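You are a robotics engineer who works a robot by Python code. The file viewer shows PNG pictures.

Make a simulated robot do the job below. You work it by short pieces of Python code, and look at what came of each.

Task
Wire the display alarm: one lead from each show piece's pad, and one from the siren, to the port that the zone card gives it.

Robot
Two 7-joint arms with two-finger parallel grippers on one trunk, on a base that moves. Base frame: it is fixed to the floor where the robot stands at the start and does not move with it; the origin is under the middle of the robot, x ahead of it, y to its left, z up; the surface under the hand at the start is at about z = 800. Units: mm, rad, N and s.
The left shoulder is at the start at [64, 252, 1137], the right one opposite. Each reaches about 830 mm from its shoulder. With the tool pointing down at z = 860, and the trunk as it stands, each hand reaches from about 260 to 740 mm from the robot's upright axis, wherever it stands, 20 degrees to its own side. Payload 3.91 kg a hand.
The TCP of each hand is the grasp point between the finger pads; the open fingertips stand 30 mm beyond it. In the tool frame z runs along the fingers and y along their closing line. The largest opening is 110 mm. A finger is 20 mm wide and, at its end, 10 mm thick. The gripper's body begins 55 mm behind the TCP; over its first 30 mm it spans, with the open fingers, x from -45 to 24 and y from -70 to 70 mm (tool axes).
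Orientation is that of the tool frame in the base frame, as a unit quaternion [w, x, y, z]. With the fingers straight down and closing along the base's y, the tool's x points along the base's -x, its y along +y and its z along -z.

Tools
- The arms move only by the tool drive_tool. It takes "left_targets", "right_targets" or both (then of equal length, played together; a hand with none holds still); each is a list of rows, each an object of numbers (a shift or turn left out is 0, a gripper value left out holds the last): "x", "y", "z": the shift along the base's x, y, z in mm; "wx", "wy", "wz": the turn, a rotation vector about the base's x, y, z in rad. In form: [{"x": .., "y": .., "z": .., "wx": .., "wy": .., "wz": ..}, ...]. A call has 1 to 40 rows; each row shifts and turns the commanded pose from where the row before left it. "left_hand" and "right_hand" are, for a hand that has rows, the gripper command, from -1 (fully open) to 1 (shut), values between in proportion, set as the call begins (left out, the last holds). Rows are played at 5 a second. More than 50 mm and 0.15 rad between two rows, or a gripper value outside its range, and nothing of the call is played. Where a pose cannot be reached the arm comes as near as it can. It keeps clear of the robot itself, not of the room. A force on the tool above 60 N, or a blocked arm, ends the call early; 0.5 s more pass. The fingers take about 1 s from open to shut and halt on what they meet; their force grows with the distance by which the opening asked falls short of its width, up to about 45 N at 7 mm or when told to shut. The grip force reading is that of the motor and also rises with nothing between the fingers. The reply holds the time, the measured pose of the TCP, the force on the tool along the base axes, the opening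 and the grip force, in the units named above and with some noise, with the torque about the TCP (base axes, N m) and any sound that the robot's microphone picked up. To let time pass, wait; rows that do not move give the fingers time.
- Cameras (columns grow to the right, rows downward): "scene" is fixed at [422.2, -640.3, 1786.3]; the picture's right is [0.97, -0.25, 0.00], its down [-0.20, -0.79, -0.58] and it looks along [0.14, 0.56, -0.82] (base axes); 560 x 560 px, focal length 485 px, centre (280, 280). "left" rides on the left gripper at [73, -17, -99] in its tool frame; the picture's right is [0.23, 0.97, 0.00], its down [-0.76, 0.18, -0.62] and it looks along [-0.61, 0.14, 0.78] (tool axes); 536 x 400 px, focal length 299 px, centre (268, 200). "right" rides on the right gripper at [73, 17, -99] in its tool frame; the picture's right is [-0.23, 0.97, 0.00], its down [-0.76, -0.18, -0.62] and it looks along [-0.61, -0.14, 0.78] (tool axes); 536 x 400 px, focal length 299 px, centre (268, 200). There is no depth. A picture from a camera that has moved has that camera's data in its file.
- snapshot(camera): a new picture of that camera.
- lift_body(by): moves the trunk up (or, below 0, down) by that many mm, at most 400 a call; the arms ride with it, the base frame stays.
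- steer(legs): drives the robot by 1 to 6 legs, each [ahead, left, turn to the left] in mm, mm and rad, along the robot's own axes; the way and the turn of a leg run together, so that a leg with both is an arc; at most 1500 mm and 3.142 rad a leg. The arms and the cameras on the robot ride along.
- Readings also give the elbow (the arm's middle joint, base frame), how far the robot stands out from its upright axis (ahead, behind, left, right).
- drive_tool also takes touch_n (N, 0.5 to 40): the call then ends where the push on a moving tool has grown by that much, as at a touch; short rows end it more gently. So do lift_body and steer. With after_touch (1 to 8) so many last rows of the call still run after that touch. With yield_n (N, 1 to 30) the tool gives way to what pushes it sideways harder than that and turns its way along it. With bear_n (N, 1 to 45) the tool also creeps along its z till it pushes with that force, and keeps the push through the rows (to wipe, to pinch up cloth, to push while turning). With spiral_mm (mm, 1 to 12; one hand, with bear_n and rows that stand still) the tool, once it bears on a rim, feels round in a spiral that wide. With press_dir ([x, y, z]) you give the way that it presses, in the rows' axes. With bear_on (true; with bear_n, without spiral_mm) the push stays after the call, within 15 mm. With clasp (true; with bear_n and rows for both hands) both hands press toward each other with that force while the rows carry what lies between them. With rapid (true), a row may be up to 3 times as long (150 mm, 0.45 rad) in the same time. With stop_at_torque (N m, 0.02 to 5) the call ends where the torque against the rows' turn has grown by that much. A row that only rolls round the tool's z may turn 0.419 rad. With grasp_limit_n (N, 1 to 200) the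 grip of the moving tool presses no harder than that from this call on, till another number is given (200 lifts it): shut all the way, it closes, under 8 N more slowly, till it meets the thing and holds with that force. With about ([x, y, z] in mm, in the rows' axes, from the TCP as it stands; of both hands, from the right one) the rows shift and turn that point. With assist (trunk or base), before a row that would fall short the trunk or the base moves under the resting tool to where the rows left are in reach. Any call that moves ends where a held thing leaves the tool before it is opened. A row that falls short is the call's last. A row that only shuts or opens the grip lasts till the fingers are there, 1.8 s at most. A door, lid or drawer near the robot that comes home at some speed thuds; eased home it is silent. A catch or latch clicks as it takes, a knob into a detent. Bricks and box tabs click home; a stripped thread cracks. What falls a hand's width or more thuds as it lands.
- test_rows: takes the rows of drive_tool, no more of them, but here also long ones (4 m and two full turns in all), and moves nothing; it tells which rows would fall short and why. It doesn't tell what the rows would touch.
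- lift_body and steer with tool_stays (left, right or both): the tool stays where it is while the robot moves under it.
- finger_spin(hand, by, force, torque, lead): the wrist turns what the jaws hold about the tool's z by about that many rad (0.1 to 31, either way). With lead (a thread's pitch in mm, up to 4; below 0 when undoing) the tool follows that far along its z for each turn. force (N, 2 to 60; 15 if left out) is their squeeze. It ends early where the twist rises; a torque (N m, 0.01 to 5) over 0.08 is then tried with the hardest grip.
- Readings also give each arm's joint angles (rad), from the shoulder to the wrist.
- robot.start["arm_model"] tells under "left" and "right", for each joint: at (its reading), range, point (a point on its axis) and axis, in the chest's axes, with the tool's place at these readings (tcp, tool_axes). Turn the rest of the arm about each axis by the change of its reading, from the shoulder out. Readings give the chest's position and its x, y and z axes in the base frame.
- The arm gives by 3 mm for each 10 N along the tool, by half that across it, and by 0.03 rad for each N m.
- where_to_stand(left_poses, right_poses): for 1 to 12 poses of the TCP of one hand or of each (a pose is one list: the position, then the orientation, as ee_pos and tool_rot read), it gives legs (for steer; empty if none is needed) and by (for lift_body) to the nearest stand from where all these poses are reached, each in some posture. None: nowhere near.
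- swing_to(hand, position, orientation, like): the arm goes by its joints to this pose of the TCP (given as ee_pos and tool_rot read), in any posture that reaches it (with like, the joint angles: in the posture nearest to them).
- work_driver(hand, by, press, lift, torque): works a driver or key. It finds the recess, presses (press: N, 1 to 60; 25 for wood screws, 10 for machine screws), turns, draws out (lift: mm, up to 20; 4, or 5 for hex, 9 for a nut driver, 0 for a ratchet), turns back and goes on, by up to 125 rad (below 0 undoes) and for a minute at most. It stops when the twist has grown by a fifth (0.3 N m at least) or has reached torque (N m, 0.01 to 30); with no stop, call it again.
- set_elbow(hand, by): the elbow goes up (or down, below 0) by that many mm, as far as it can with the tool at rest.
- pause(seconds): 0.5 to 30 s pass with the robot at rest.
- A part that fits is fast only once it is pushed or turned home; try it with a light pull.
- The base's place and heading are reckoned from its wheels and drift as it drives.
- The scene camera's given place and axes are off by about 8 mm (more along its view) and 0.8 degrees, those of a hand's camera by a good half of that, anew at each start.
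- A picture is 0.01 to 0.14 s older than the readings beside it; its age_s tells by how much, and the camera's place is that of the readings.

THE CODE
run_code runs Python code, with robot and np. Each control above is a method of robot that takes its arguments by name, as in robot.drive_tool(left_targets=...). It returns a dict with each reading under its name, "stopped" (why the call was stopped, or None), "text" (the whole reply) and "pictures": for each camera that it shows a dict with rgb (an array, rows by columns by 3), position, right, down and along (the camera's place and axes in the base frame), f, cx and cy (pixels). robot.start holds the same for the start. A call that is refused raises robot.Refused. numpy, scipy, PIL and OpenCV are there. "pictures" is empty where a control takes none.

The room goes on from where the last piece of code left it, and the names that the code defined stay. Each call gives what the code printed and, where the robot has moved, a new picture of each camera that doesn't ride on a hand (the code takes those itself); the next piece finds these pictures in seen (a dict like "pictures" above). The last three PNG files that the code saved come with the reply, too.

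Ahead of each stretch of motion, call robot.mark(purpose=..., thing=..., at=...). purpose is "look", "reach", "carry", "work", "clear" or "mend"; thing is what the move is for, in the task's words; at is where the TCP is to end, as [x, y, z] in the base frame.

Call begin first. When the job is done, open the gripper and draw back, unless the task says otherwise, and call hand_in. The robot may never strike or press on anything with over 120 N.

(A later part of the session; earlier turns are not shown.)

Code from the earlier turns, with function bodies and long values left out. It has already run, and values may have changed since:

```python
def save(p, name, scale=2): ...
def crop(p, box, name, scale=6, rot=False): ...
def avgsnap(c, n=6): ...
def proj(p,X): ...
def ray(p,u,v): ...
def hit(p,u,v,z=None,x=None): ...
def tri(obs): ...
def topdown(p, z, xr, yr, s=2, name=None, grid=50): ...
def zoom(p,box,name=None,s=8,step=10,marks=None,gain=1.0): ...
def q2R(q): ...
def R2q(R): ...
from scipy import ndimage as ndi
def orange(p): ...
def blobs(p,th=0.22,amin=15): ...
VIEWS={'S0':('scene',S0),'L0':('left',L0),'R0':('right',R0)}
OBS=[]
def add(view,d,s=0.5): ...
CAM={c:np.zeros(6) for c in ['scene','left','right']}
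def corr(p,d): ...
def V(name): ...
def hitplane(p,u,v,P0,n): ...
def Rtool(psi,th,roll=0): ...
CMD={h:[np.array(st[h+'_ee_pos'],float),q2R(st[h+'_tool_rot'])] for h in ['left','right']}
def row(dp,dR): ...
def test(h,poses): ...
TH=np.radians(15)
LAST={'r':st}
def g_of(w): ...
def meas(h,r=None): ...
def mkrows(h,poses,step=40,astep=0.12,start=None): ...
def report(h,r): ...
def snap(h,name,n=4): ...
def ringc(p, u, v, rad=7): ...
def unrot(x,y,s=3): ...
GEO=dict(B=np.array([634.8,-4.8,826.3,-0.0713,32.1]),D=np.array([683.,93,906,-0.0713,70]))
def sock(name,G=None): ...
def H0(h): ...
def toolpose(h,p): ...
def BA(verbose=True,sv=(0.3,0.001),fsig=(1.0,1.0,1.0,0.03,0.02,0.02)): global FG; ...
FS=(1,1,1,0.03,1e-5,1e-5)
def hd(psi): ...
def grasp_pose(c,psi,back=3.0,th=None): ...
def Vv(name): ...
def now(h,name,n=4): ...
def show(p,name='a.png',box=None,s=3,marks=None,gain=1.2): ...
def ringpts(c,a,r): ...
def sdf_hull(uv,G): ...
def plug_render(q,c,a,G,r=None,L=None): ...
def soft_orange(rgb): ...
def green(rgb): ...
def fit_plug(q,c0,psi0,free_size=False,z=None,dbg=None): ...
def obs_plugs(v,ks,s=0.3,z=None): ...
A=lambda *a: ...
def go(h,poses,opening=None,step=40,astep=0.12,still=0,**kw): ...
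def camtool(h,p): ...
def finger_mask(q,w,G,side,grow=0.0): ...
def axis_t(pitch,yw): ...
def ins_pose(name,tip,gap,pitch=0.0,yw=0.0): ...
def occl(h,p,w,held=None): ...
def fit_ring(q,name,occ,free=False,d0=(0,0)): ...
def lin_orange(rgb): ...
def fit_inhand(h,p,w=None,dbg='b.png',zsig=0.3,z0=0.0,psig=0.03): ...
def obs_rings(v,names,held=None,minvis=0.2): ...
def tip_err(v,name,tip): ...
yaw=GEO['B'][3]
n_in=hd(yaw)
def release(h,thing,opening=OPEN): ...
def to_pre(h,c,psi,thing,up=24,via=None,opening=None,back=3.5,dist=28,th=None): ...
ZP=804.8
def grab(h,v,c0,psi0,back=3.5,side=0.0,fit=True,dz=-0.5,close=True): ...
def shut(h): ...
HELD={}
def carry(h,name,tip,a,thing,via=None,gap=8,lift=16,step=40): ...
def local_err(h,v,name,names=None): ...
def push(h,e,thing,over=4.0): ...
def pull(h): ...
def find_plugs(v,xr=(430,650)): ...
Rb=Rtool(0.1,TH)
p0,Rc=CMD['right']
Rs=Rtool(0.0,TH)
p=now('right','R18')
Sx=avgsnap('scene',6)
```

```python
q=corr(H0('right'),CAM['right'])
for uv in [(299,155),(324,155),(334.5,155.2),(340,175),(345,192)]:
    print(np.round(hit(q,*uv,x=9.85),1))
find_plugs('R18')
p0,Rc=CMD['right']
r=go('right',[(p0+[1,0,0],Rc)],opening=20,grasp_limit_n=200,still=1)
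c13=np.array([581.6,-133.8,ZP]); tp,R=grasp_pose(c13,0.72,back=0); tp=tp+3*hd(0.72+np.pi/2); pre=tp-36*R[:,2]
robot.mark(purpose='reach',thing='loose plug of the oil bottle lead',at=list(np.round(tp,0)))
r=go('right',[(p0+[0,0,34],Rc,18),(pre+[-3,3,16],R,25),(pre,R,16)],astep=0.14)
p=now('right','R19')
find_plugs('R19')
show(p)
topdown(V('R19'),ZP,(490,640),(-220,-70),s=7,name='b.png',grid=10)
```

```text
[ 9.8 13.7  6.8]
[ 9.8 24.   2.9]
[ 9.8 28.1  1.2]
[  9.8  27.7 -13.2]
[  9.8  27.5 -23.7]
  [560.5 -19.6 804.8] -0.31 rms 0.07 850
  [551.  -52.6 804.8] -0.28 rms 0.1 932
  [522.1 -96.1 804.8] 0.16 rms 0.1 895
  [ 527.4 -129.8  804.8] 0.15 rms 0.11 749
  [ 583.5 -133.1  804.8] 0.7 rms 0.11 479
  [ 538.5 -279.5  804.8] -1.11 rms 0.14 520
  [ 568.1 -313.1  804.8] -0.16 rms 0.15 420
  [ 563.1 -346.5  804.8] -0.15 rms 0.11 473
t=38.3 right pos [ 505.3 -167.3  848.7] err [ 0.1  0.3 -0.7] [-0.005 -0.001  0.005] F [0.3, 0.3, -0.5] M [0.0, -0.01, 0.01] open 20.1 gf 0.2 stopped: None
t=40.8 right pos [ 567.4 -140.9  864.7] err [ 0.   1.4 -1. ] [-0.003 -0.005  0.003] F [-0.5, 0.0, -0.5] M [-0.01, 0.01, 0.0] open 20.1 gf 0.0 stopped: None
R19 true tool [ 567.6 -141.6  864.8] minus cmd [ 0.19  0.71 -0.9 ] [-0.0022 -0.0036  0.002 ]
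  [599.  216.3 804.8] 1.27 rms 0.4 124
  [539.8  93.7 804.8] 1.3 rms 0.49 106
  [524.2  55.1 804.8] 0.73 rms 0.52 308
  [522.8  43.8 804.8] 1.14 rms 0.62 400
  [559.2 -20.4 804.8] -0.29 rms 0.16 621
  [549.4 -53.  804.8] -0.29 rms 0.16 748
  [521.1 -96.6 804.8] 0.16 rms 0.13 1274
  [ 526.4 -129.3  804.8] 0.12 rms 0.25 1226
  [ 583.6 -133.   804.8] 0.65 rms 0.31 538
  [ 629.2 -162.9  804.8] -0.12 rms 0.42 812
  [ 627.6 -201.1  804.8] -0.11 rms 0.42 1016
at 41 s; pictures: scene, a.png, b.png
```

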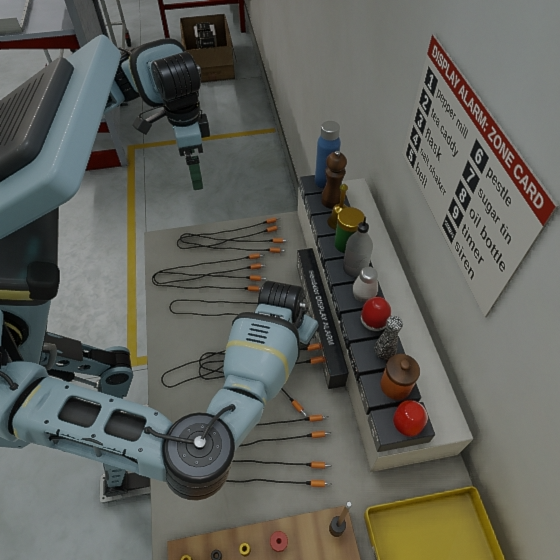

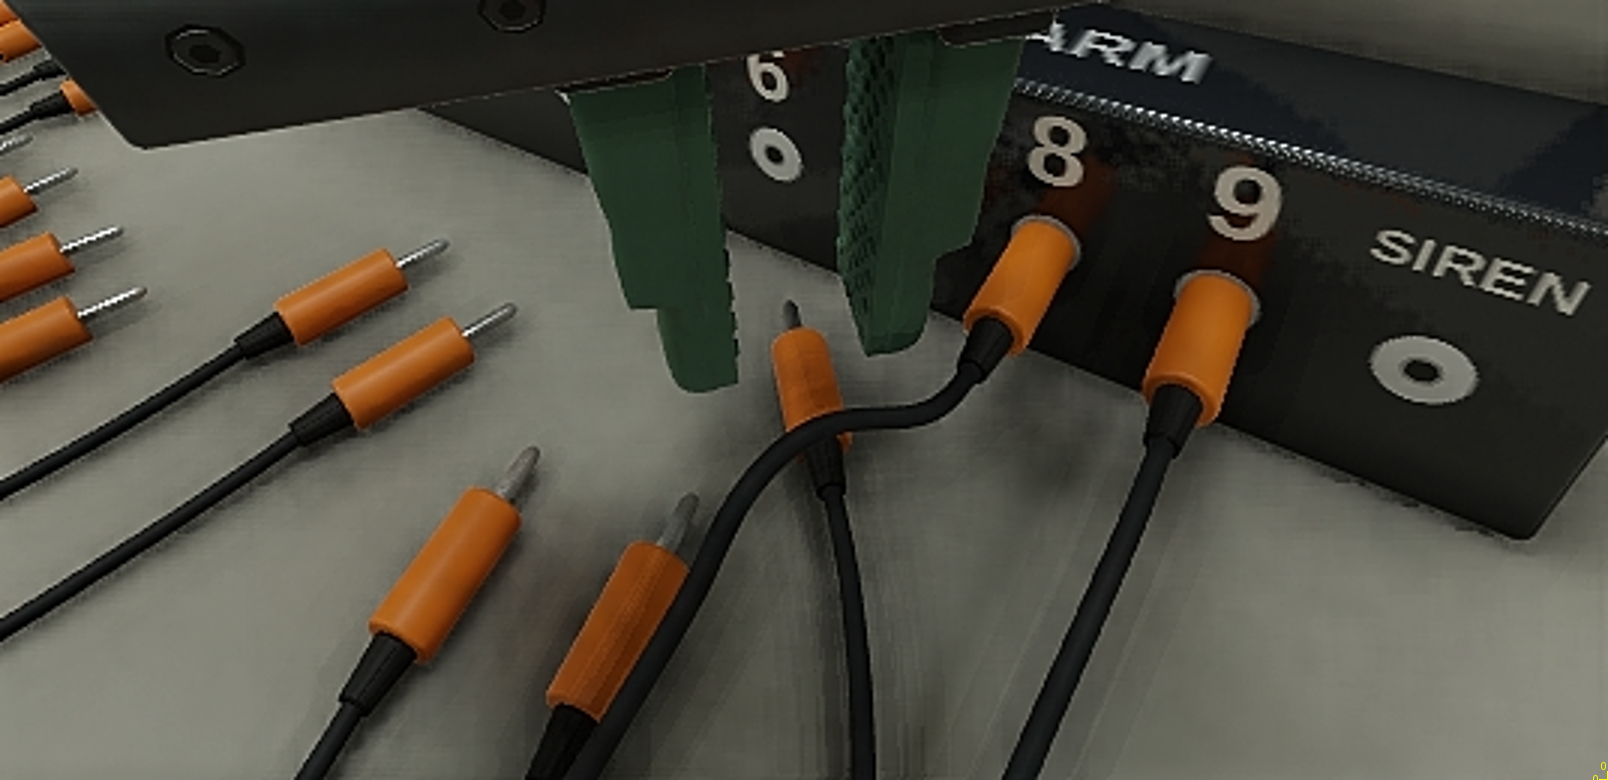

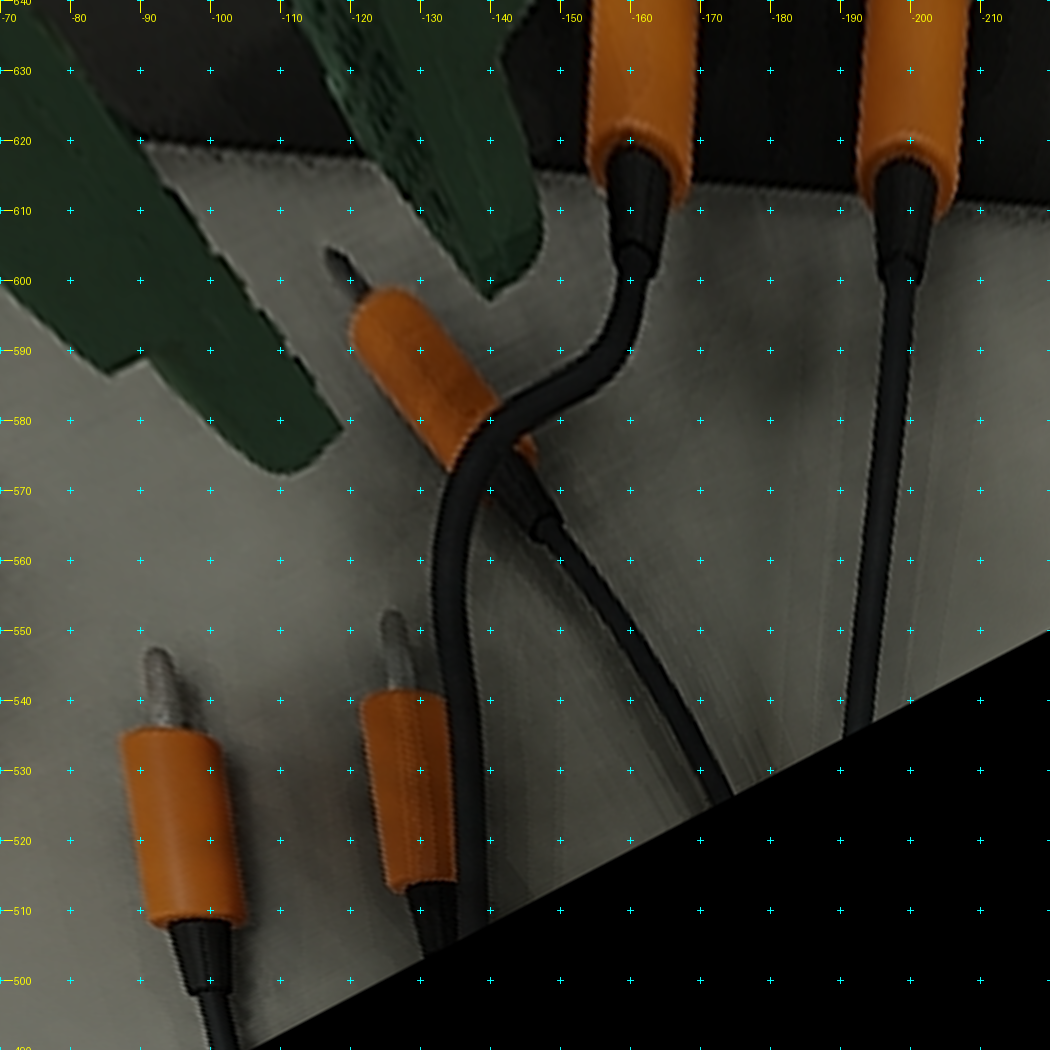

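```python
r=grab('right','R19',[582.7,-133.8],0.67,back=2.0,side=1.2,fit=False,close=False)
p=now('right','R20'); show(p,name='a.png',box=(150,40,400,260),s=4)
```

```text
t=42.0 right pos [ 575.3 -137.4  831.6] err [0.6 1.7 1.2] [-0.004 -0.001  0.006] F [-1.8, -0.4, 4.9] M [-0.01, 0.11, 0.05] open 20.1 gf 0.1 stopped: None
R20 true tool [ 574.1 -137.5  831.3] minus cmd [-0.66  1.61  0.86] [-0.0032 -0.0005  0.0063]
at 42 s; pictures: scene, a.png
```

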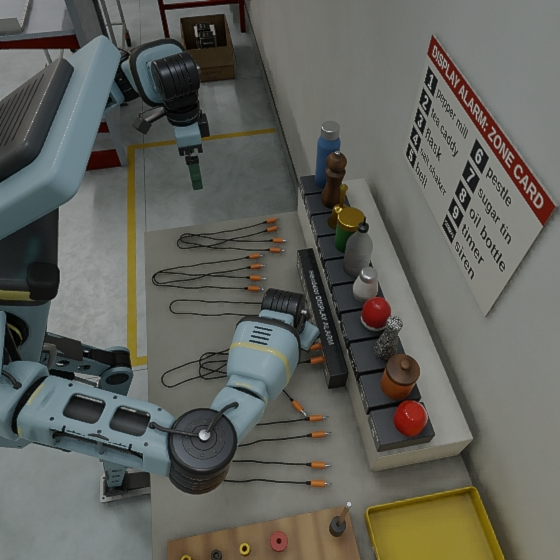

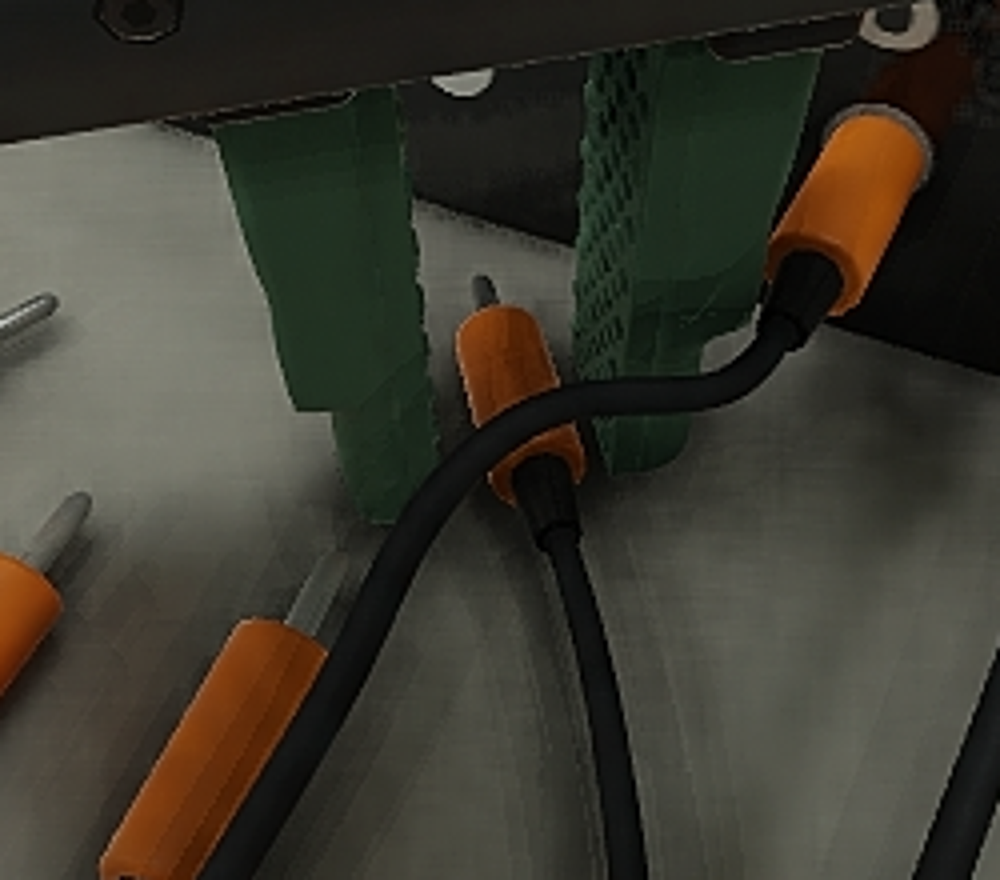

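```python
r=shut('right')
p=now('right','R21')
tip,a,xh=fit_inhand('right',p)
print(sock('D5'),ins_pose('D5',tip,8)[0])
```

```text
t=42.4 right pos [ 575.2 -138.2  831.3] err [ 0.5  0.9 -0.3] [-0.004 -0.001  0.006] F [-0.6, -0.4, 3.4] M [0.04, 0.05, 0.0] open 10.4 gf 44.7 stopped: None
R21 true tool [ 574.6 -137.8  832. ] minus cmd [-0.11  1.33  0.4 ] [-0.0024 -0.0015  0.007 ]
in hand: ahead 2.45 y 0.30 up -0.05 pitch 0.023 yaw 0.002 rms 0.295 tip [-29.23   0.36  35.55] px [283.7 190.7]
[665.27352409 -57.49773813 914.69197907] [619.92190839 -54.76759973 941.46280332]
at 42 s; pictures: scene, b.png
```

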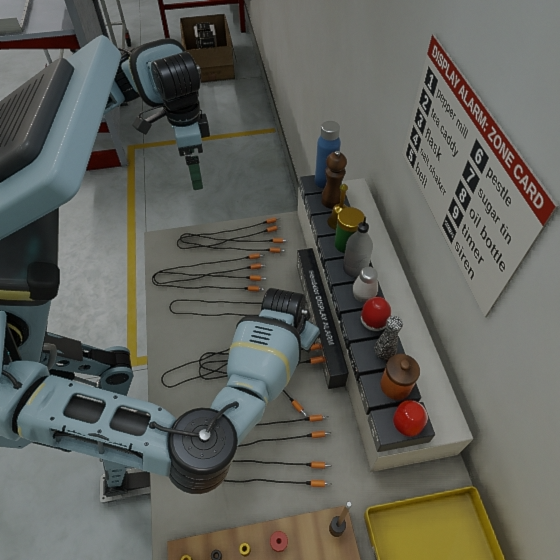

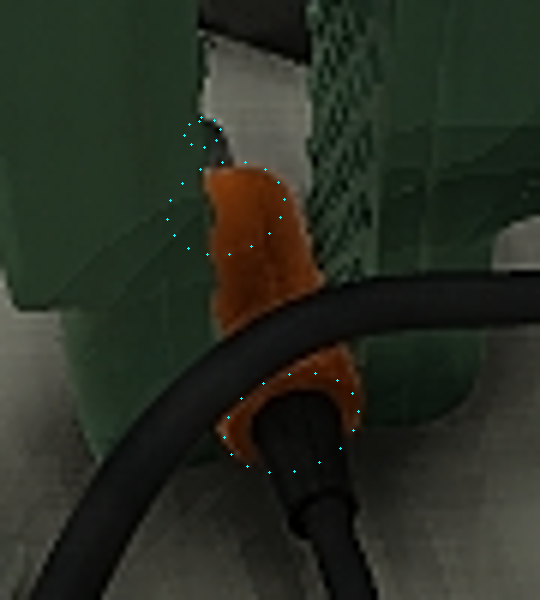

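```python
def carry_path(h,name,tip,a,thing,way,gap=8,step=40):
    HELD[h]=(tip,a)
    pi_,Ri=ins_pose(name,tip,gap)
    robot.mark(purpose='carry',thing=thing,at=list(np.round(pi_+(gap+15)*n_in,0)))
    path=[(np.array(w[:3],float),Rtool(w[3] if len(w)>3 else yaw,TH),w[4] if len(w)>4 else step) for w in way]+[(pi_-12*n_in,Ri,step),(pi_,Ri,20)]
    return go(h,path,astep=0.14)
r=carry_path('right','D5',tip,a,'lead from port 8 to the oil bottle pad',[(574,-131,846,0.67,20),(568,-88,854,0.45,25),(572,-62,900,0.18,30),(590,-55,932,0.0,35)])
p=now('right','R22')
tip,a,xh=fit_inhand('right',p,dbg=None); HELD['right']=(tip,a)
e=local_err('right','R22','D5')
show(p)
Sx=avgsnap('scene',6); zoom(Sx,(150,250,370,450),'b.png',s=6,gain=1.4)
```

```text
t=44.6 right pos [619.9 -54.1 941.6] err [-0.   0.7  0.1] [-0.004 -0.003  0.003] F [0.0, 0.4, -0.7] M [-0.01, -0.03, 0.03] open 10.4 gf 45.0 stopped: None
R22 true tool [620.5 -55.8 941.5] minus cmd [ 0.58 -1.01  0.08] [-0.0029 -0.0054  0.0057]
in hand: ahead 2.22 y 0.31 up -0.05 pitch 0.009 yaw 0.003 rms 0.096 tip [-29.11   0.4   35.12] px [283.8 190.9]
rings {'D3': ([-1.02, 1.69], 0.58), 'D4': ([-0.86, 1.71], 1.02), 'D5': ([-0.77, 1.79], 0.22), 'D6': ([-0.56, 1.68], 1.04), 'D7': ([-0.28, 1.68], 1.04), 'D8': ([0.09, 1.65], 0.48)}
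gap, left, up: [7.43 0.12 1.04]
at 45 s; pictures: scene, a.png, b.png
```

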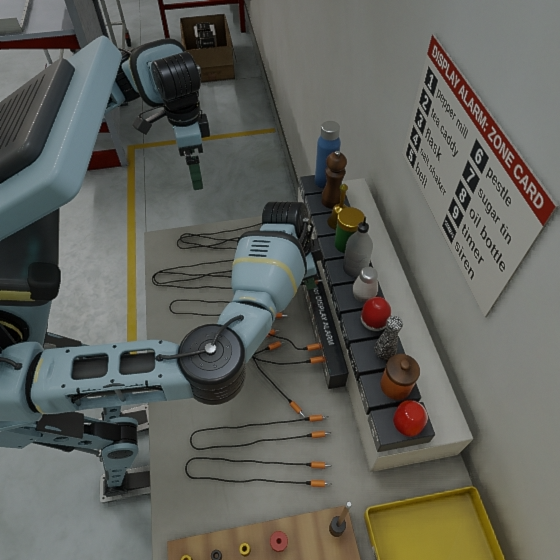

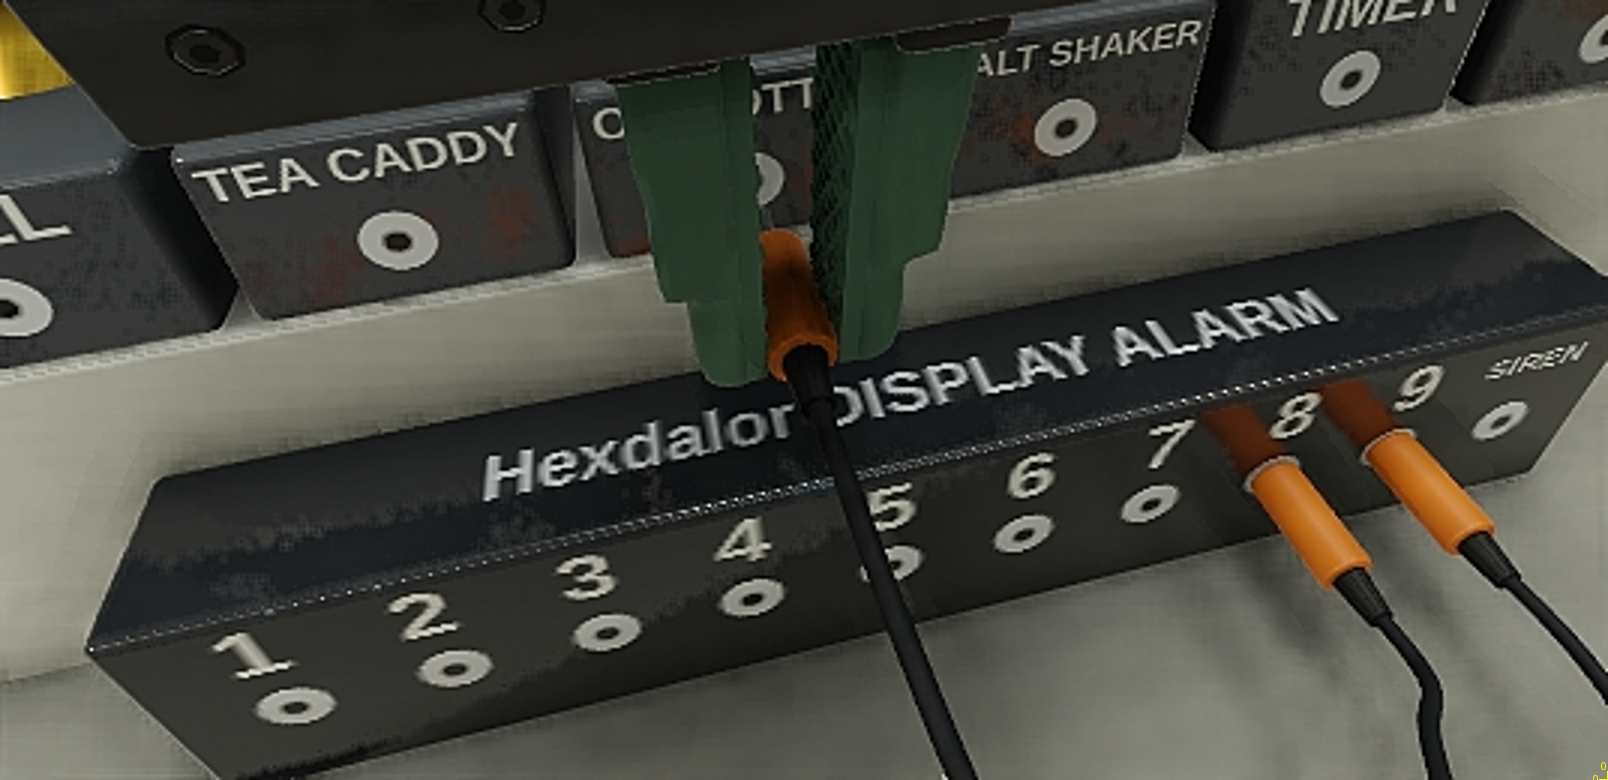

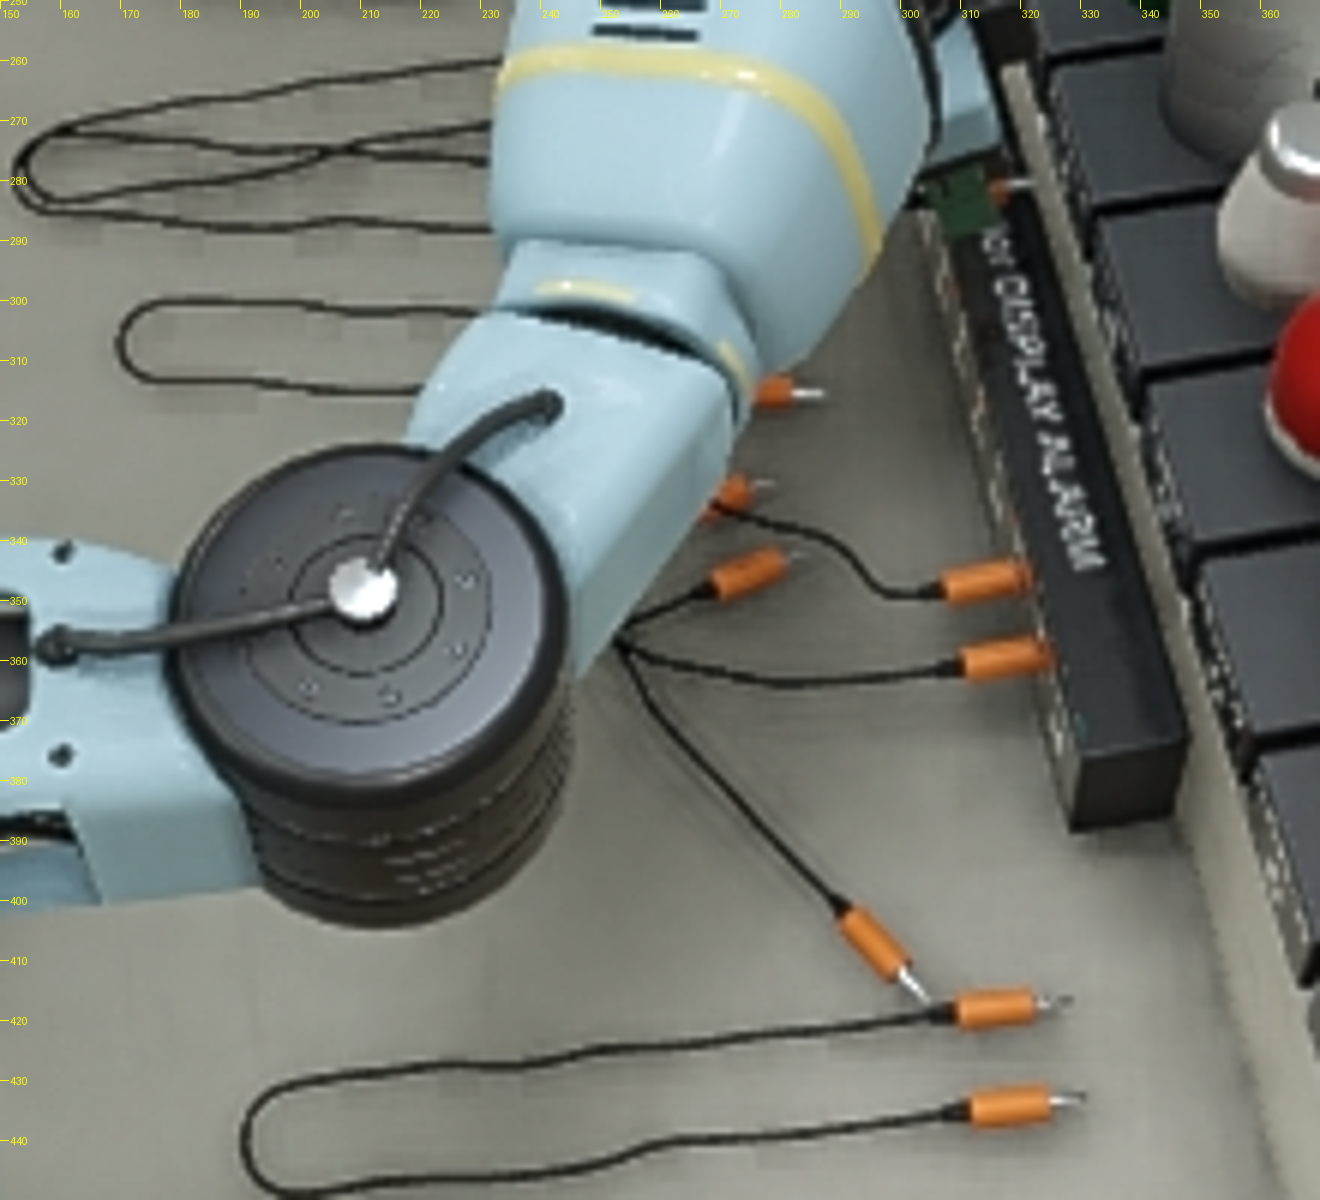

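```python
obs_rings('R22',['B%d'%i for i in (1,2,3,4,6,7,10)],HELD['right'])
LAST_open=LAST['r']['right_opening']
for v,w in [('R13',60.6),('R16',23.8),('R19',20.1),('R15',23.7)]:
    h,p=VIEWS[v]; occ=occl(h,p,w); 
    for n in ['B%d'%i for i in (1,2,3,4,5,6,7,10)]:
        o=fit_ring(V(v),n,occ)
        if o and o[1]<0.17 and o[2]>0.8 and np.abs(o[0]).max()<5: OBS.append((v,n,o[3][0],o[3][1],0.25))
s=BA(fsig=FS,sv=(0.6,0.002))
yaw=GEO['B'][3]; n_in=hd(yaw); t_l=np.array([-np.sin(yaw),np.cos(yaw),0])
tip,a,xh=fit_inhand('right',VIEWS['R22'][1],dbg=None); HELD['right']=(tip,a)
print(tip_err('R22','D5',tip))
```

```text
rings {'B1': ([-1.18, 2.13], 1.0), 'B2': ([-1.06, 2.14], 1.07), 'B3': ([-0.93, 2.2], 1.05), 'B4': ([-0.81, 2.26], 1.07), 'B6': ([-0.44, 2.27], 1.05), 'B7': ([-0.13, 2.32], 1.06), 'B10': ([0.49, 2.47], 1.05)}
cost 36.1 n 425 zp 805.15 1.04 F [29.741  9.852  0.851  1.009  1.    -0.   ] [0.911 0.126 0.443 0.009 0.    0.   ]
scene [-5.8  0.7  1.4] [ 0.0057 -0.0058  0.005 ] [4.7195 4.6589 3.2746 0.0039 0.004  0.0036]
left [-5.2 -1.5 -8.7] [ 0.0039 -0.0006  0.0015] [0.5061 0.7463 1.1322 0.003  0.0027 0.0018]
right [-1.9  1.9 -9.1] [-0.0053 -0.0028 -0.0048] [0.2459 0.6198 1.0174 0.0018 0.0014 0.0012]
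B [628.0057  -9.2884 831.5886  -0.0688  31.9842] [0.787 0.375 0.96  0.002 0.06 ]
D [674.0865  80.1225 915.6097  -0.0687  68.9431] [0.858 0.52  0.959 0.002 0.134]
R16 [-0.21  0.33 -0.55] [-0.0009  0.0002 -0.0004]
R19 [0.09 0.24 0.08] [-0.0002  0.0003 -0.0007]
R2 [ 0.22  0.36 -0.74] [-0.0008 -0.0003  0.0007]
R22 [ 0.67 -1.02  0.34] [ 0.0015 -0.0008  0.0005]
R3 [ 0.85 -0.8   0.2 ] [ 0.0012  0.0019 -0.0006]
R6 [-0.24  0.61 -0.07] [-0.0009  0.0003  0.0018]
in hand: ahead 2.32 y 0.27 up -0.04 pitch 0.007 yaw 0.003 rms 0.094 tip [-29.23   0.35  35.06] px [283.7 190.9]
[7.04163612 0.1643199  1.36353878]
at 45 s; pictures: none, as the robot has not moved
```

```python
ZP=805.2
BIAS={'right':np.array([0,0.4,0.0]),'left':np.zeros(3)}
r,depth=push('right',np.array([7.1,0.15,1.55])+BIAS['right'],'lead from port 8 into the oil bottle pad')
if depth>13 and 'snap' in r['text']: pull('right')
p=now('right','R23'); show(p)
```

```text
t=46.8 right pos [643.9 -55.3 942.1] err [-2.1  0.7 -0.7] [-0.005  0.009  0.005] F [-7.8, -2.7, -1.6] M [-0.07, 0.33, -0.1] open 10.4 gf 44.8 stopped: None
   >> ['heard: snap']
depth 16.9 True
t=47.5 right pos [643.6 -55.3 941.8] err [ 2.3  0.4 -1. ] [-0.006 -0.001  0.003] F [1.2, -2.3, -2.1] M [-0.04, 0.04, -0.07] open 10.4 gf 45.2 stopped: None
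gave 0.3 pull 1.4
R23 true tool [643.5 -55.4 941.4] minus cmd [ 2.16  0.33 -1.38] [-0.0052 -0.0025  0.0026]
at 48 s; pictures: scene, a.png
```

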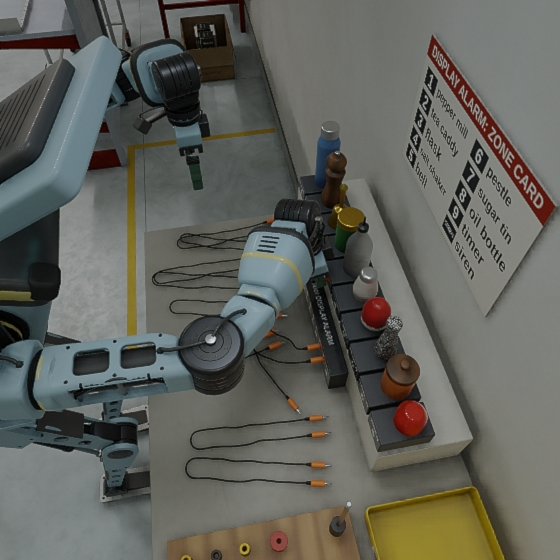

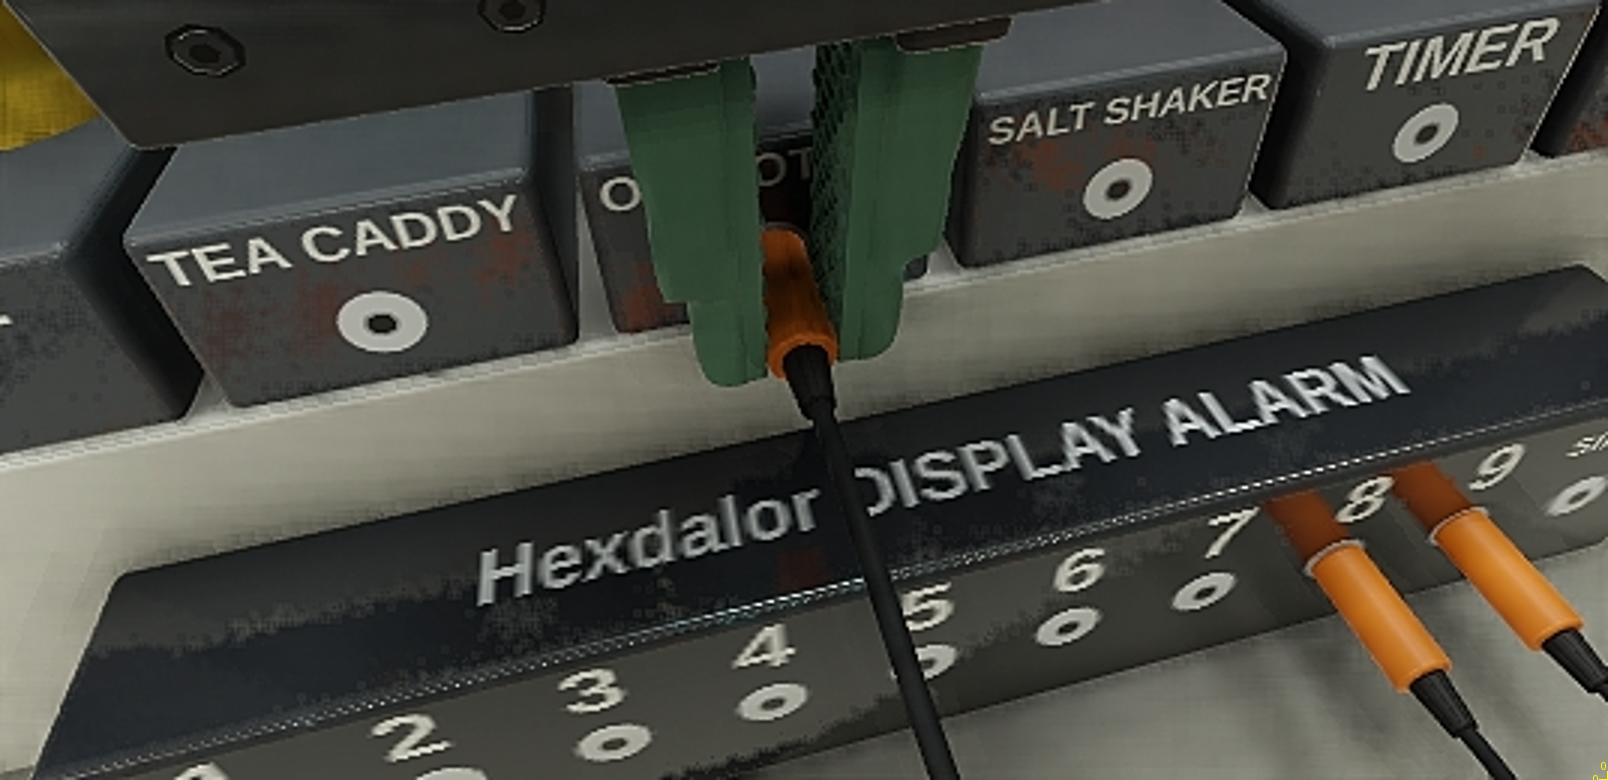

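```python
BIAS['right']=np.array([0,0.1,-0.3])
def scene_plugs(name='Sx',xr=(430,660),yr=(-480,300),out='c.png',s=2):
    p=snap('scene',name,6); q=V(name); res=[]
    O=soft_orange(q['rgb']); lab,n=ndi.label((O>0.5)&(q['rgb'][...,0]>95))
    for i in range(1,n+1):
        vs,us=np.nonzero(lab==i)
        if not 25<len(us)<160: continue
        X=np.array([hit(q,u+.5,w+.5,z=ZP) for u,w in zip(us,vs)]); c=X.mean(0)
        if not(xr[0]<c[0]<xr[1] and yr[0]<c[1]<yr[1]): continue
        w,E=np.linalg.eigh(np.cov(X[:,:2].T)); d=E[:,1]*np.sign(E[0,1]); res.append((c,np.arctan2(d[1],d[0]),len(us)))
    res.sort(key=lambda o:-o[0][1])
    print('scene:',[(round(o[0][0]),round(o[0][1]),round(float(o[1]),2),o[2]) for o in res])
    if out: topdown(q,ZP,(240,700),yr,s=s,name=out)
    return res
res=scene_plugs(out=None)
c16,psi16,_=[o for o in res if -300<o[0][1]<-240][0]; print(c16,psi16)
tp,R=grasp_pose(c16,psi16)
print(test('right',[([600,-120,970],Rtool(-0.3,TH)),(tp+[0,0,60],R),(tp,R)]))
```

```text
scene: [(527, -129, 0.21, 42), (611, -154, -0.03, 56), (609, -187, -0.03, 57), (530, -273, -1.16, 64), (568, -313, -0.13, 61), (564, -347, -0.13, 68), (545, -404, -0.27, 78), (535, -437, -0.29, 89)]
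[ 529.82024297 -272.53354335  805.2       ] -1.1636744868108482
every row is in reach
at 48 s; pictures: scene
```

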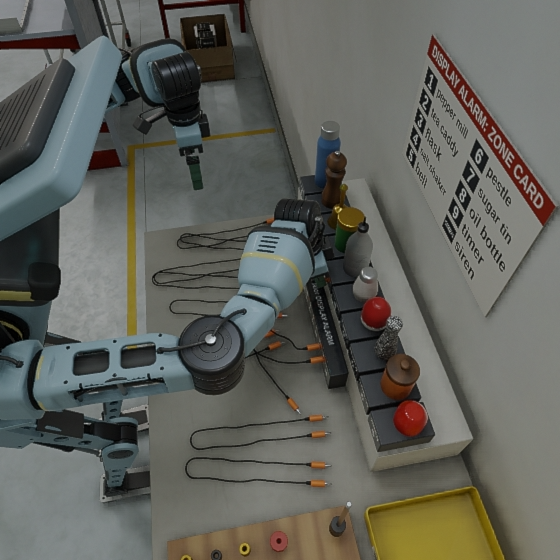

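```python
release('right','lead in the oil bottle pad')
def reach(h,c,psi,thing,way,back=3.5,dist=28,side=0.0,opening=None,up=24,step=45):
    p0,Rc=CMD[h]
    tp,R=grasp_pose(c,psi,back); tp=tp+side*hd(psi+np.pi/2); pre=tp-dist*R[:,2]
    robot.mark(purpose='reach',thing=thing,at=list(np.round(tp,0)))
    path=[(p0-up*Rc[:,2]-4*n_in,Rc,26)] if up else []
    path+=[(np.array(w[:3],float),Rtool(w[3],TH),step) for w in way]
    path+=[(pre+[0,0,18],R,step),(pre,R,20)]
    return go(h,path,opening=opening,astep=0.145)
r=reach('right',c16,psi16,'loose plug of the timer lead',[(592,-130,968,-0.35),(545,-228,935,-0.9)])
p=now('right','R24')
find_plugs('R24'); show(p)
res=scene_plugs(yr=(-480,100),s=2.5)
```

```text
t=48.3 right pos [641.4 -54.7 942. ] err [ 0.   1.  -0.8] [-0.006 -0.001  0.003] F [0.2, -0.1, 1.0] M [-0.02, 0.02, -0.03] open 24.5 gf 0.1 stopped: None
t=50.7 right pos [ 522.8 -255.   858.8] err [0.  1.2 0.5] [-0.001  0.003 -0.004] F [0.6, 0.2, -0.2] M [0.01, -0.01, 0.0] open 24.5 gf 0.1 stopped: None
R24 true tool [ 523.6 -255.   858.3] minus cmd [0.84 1.23 0.02] [-0.0014  0.0025 -0.0044]
  [ 629.5 -209.6  805.2] -0.0 rms 0.44 2163
  [ 530.1 -273.5  805.2] -1.19 rms 0.11 689
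  [ 563.4 -347.1  805.2] -0.11 rms 0.12 330
  [ 536.5 -401.1  805.2] -0.17 rms 0.36 175
scene: [(527, 67, -0.37, 38), (514, 38, -0.27, 38), (563, -20, -0.31, 26), (615, -154, -0.0, 37), (610, -187, -0.03, 51), (530, -272, -1.15, 54), (568, -313, -0.14, 62), (563, -347, -0.09, 68), (545, -404, -0.29, 77), (535, -437, -0.29, 89)]
at 51 s; pictures: scene, a.png, c.png
```

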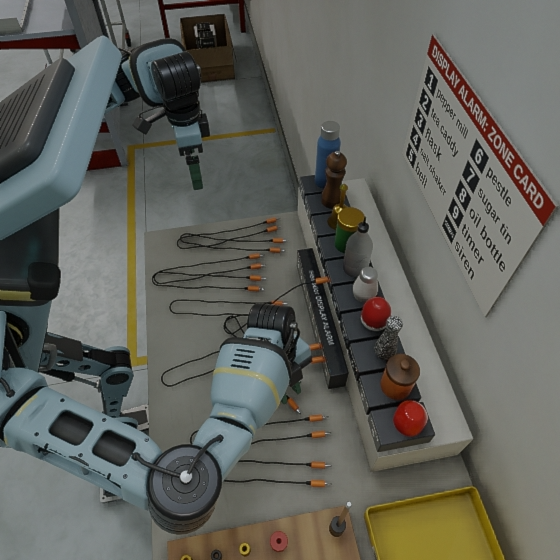

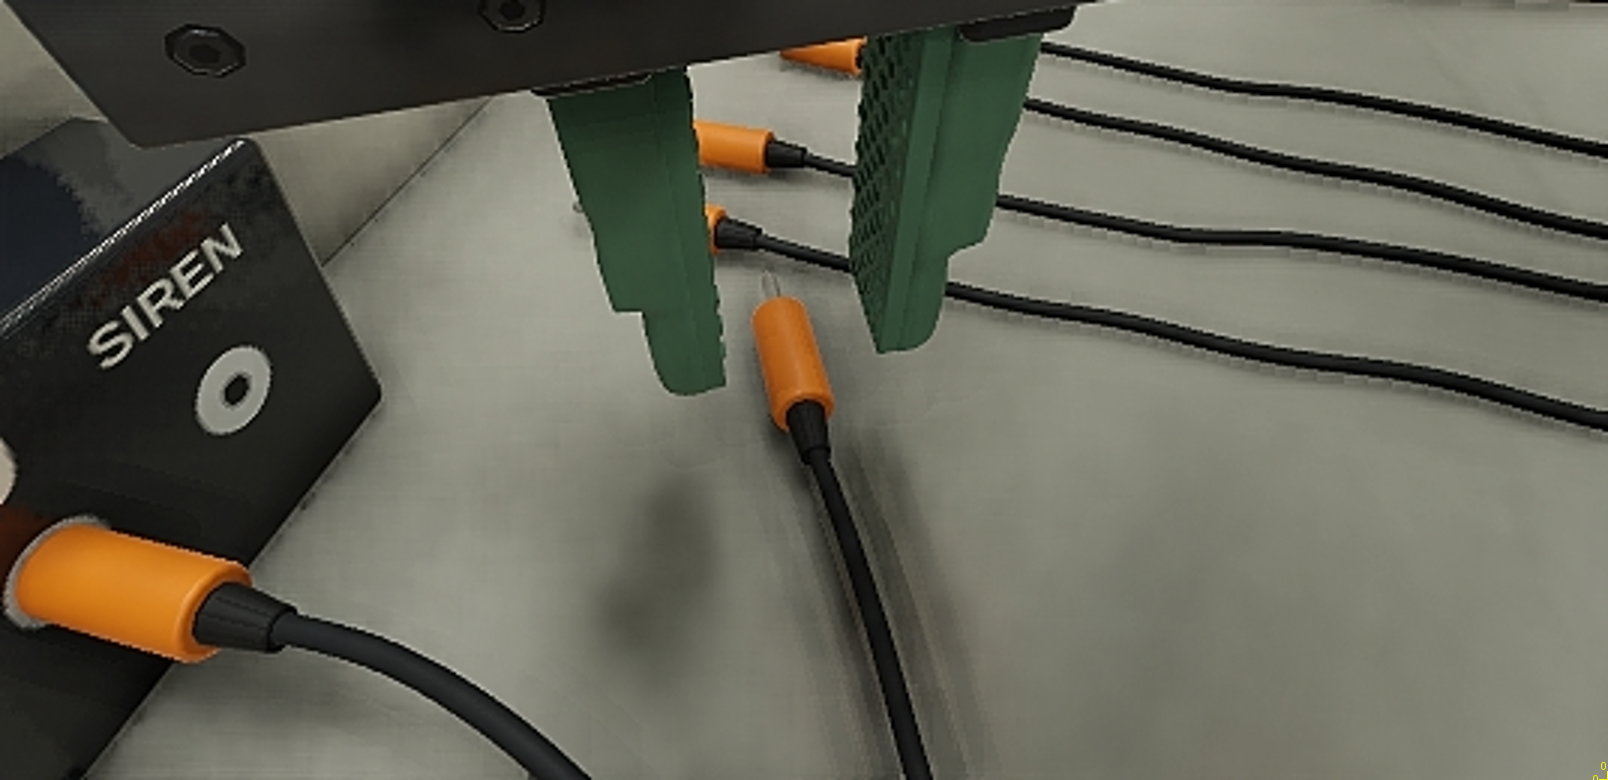

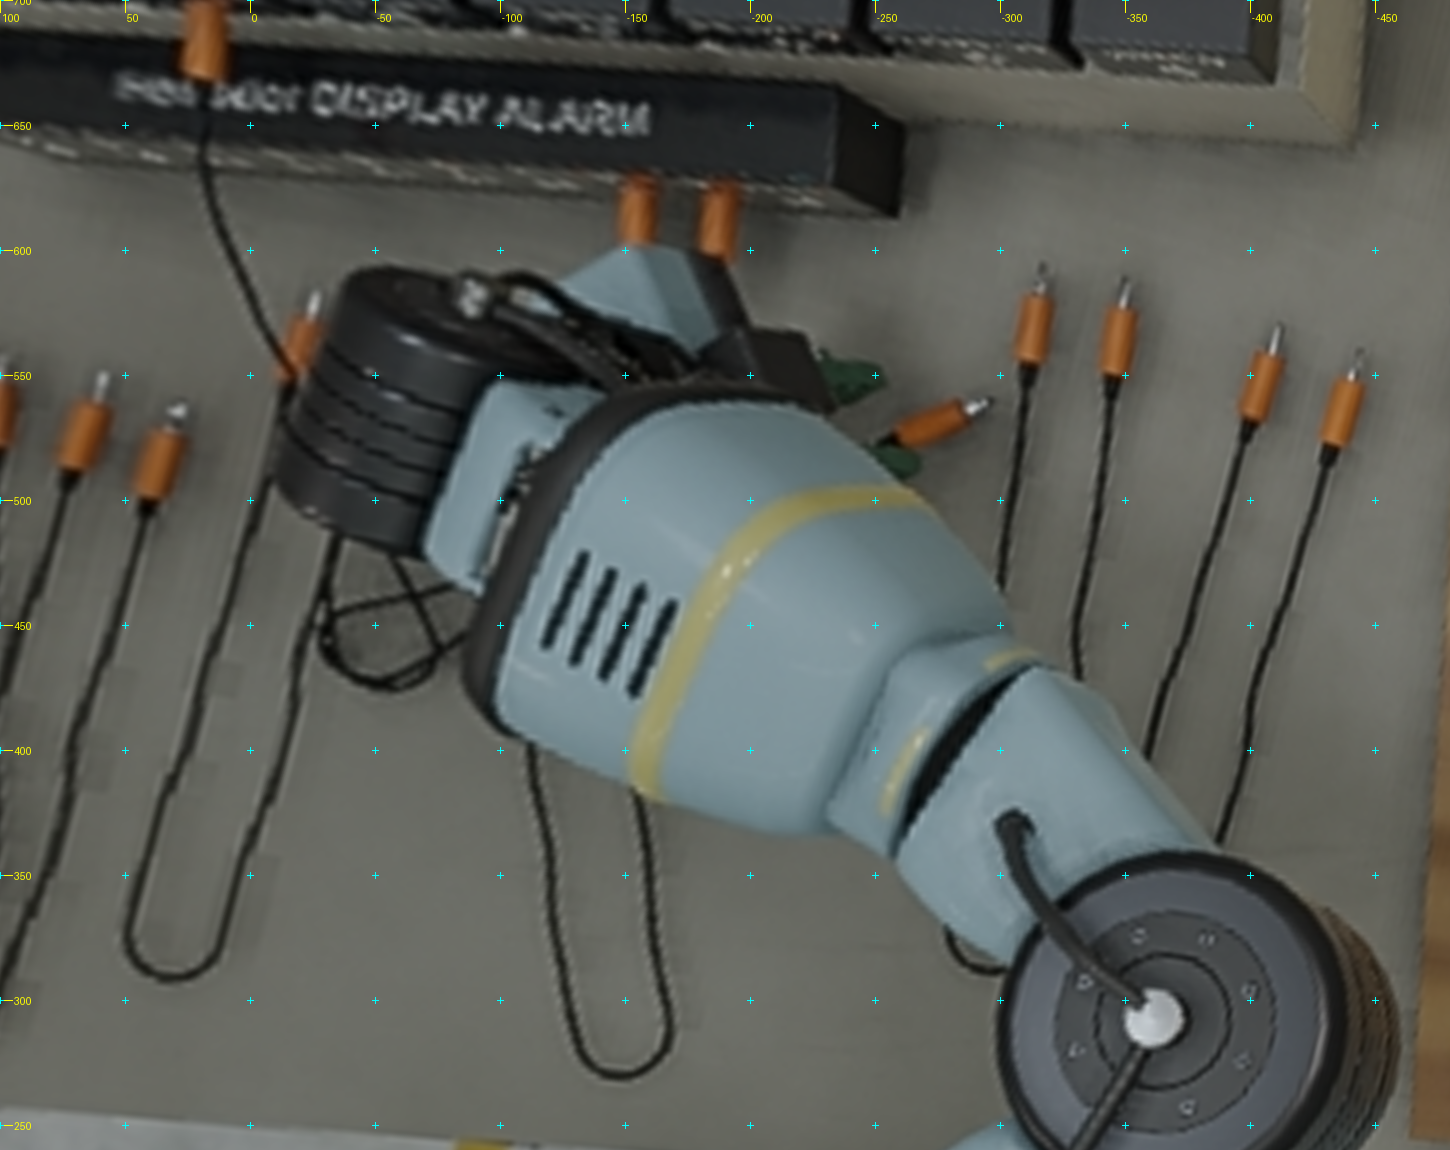

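```python
r=grab('right','R24',[530.1,-273.5],-1.19,dz=-0.3)
p=now('right','R25')
tip,a,xh=fit_inhand('right',p,dbg='b.png')
assert abs(xh[0]-3.5)<2.5 and 9.5<LAST['r']['right_opening']<11.5
p0=CMD['right'][0]
r=carry_path('right','D7',tip,a,'lead from port 9 to the timer pad',[(p0[0]+2,p0[1]-2,p0[2]+18,-1.17,25),(548,-250,895,-0.7,35),(578,-205,934,-0.2,35)])
p=now('right','R26')
tip2,a2,xh=fit_inhand('right',p,dbg=None)
e=local_err('right','R26','D7')
show(p)
res=scene_plugs(yr=(-480,100),s=2.5)
```

```text
plug [ 530.1 -273.5  805.2] -1.187 0.11
t=51.7 right pos [ 525.6 -263.4  831.7] err [0.3 1.6 1.1] [-0.     0.003 -0.004] F [0.2, 0.6, 2.4] M [0.07, -0.05, -0.03] open 24.8 gf 0.9 stopped: None
t=52.7 right pos [ 525.6 -263.3  831.7] err [0.3 1.7 0.7] [-0.     0.003 -0.004] F [-0.5, -0.3, 3.3] M [-0.01, 0.02, 0.03] open 10.3 gf 44.9 stopped: None
R25 true tool [ 525.7 -262.9  830.5] minus cmd [ 0.38  2.09 -0.51] [ 0.0018 -0.0009 -0.0026]
in hand: ahead 4.86 y 0.12 up -0.03 pitch 0.015 yaw 0.001 rms 0.044 tip [-31.62   0.14  35.93] px [284.1 193.2]
t=55.5 right pos [ 606.9 -192.4  941.3] err [-0.5 -0.5 -0.8] [-0.002 -0.003  0.004] F [-0.6, 0.3, -0.4] M [0.0, 0.01, 0.03] open 10.3 gf 44.6 stopped: None
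R26 true tool [ 608.3 -191.6  940.9] minus cmd [ 0.91  0.24 -1.23] [-0.0047 -0.0034  0.0012]
in hand: ahead 4.92 y 0.21 up -0.03 pitch 0.013 yaw 0.000 rms 0.073 tip [-31.69   0.22  35.92] px [284.2 193.2]
rings {'D6': ([-0.31, 0.24], 1.02), 'D7': ([-0.01, 0.26], 0.21), 'D8': ([0.17, 0.18], 1.03), 'D9': ([0.32, 0.14], 1.02), 'D10': ([0.42, 0.16], 0.73)}
gap, left, up: [ 7.01 -0.22  1.3 ]
scene: [(527, 67, -0.38, 36), (514, 38, -0.28, 39), (607, -186, 0.07, 46), (568, -313, -0.11, 59), (563, -347, -0.1, 68), (545, -404, -0.27, 78), (535, -437, -0.29, 89)]
at 56 s; pictures: scene, b.png, a.png, c.png
```

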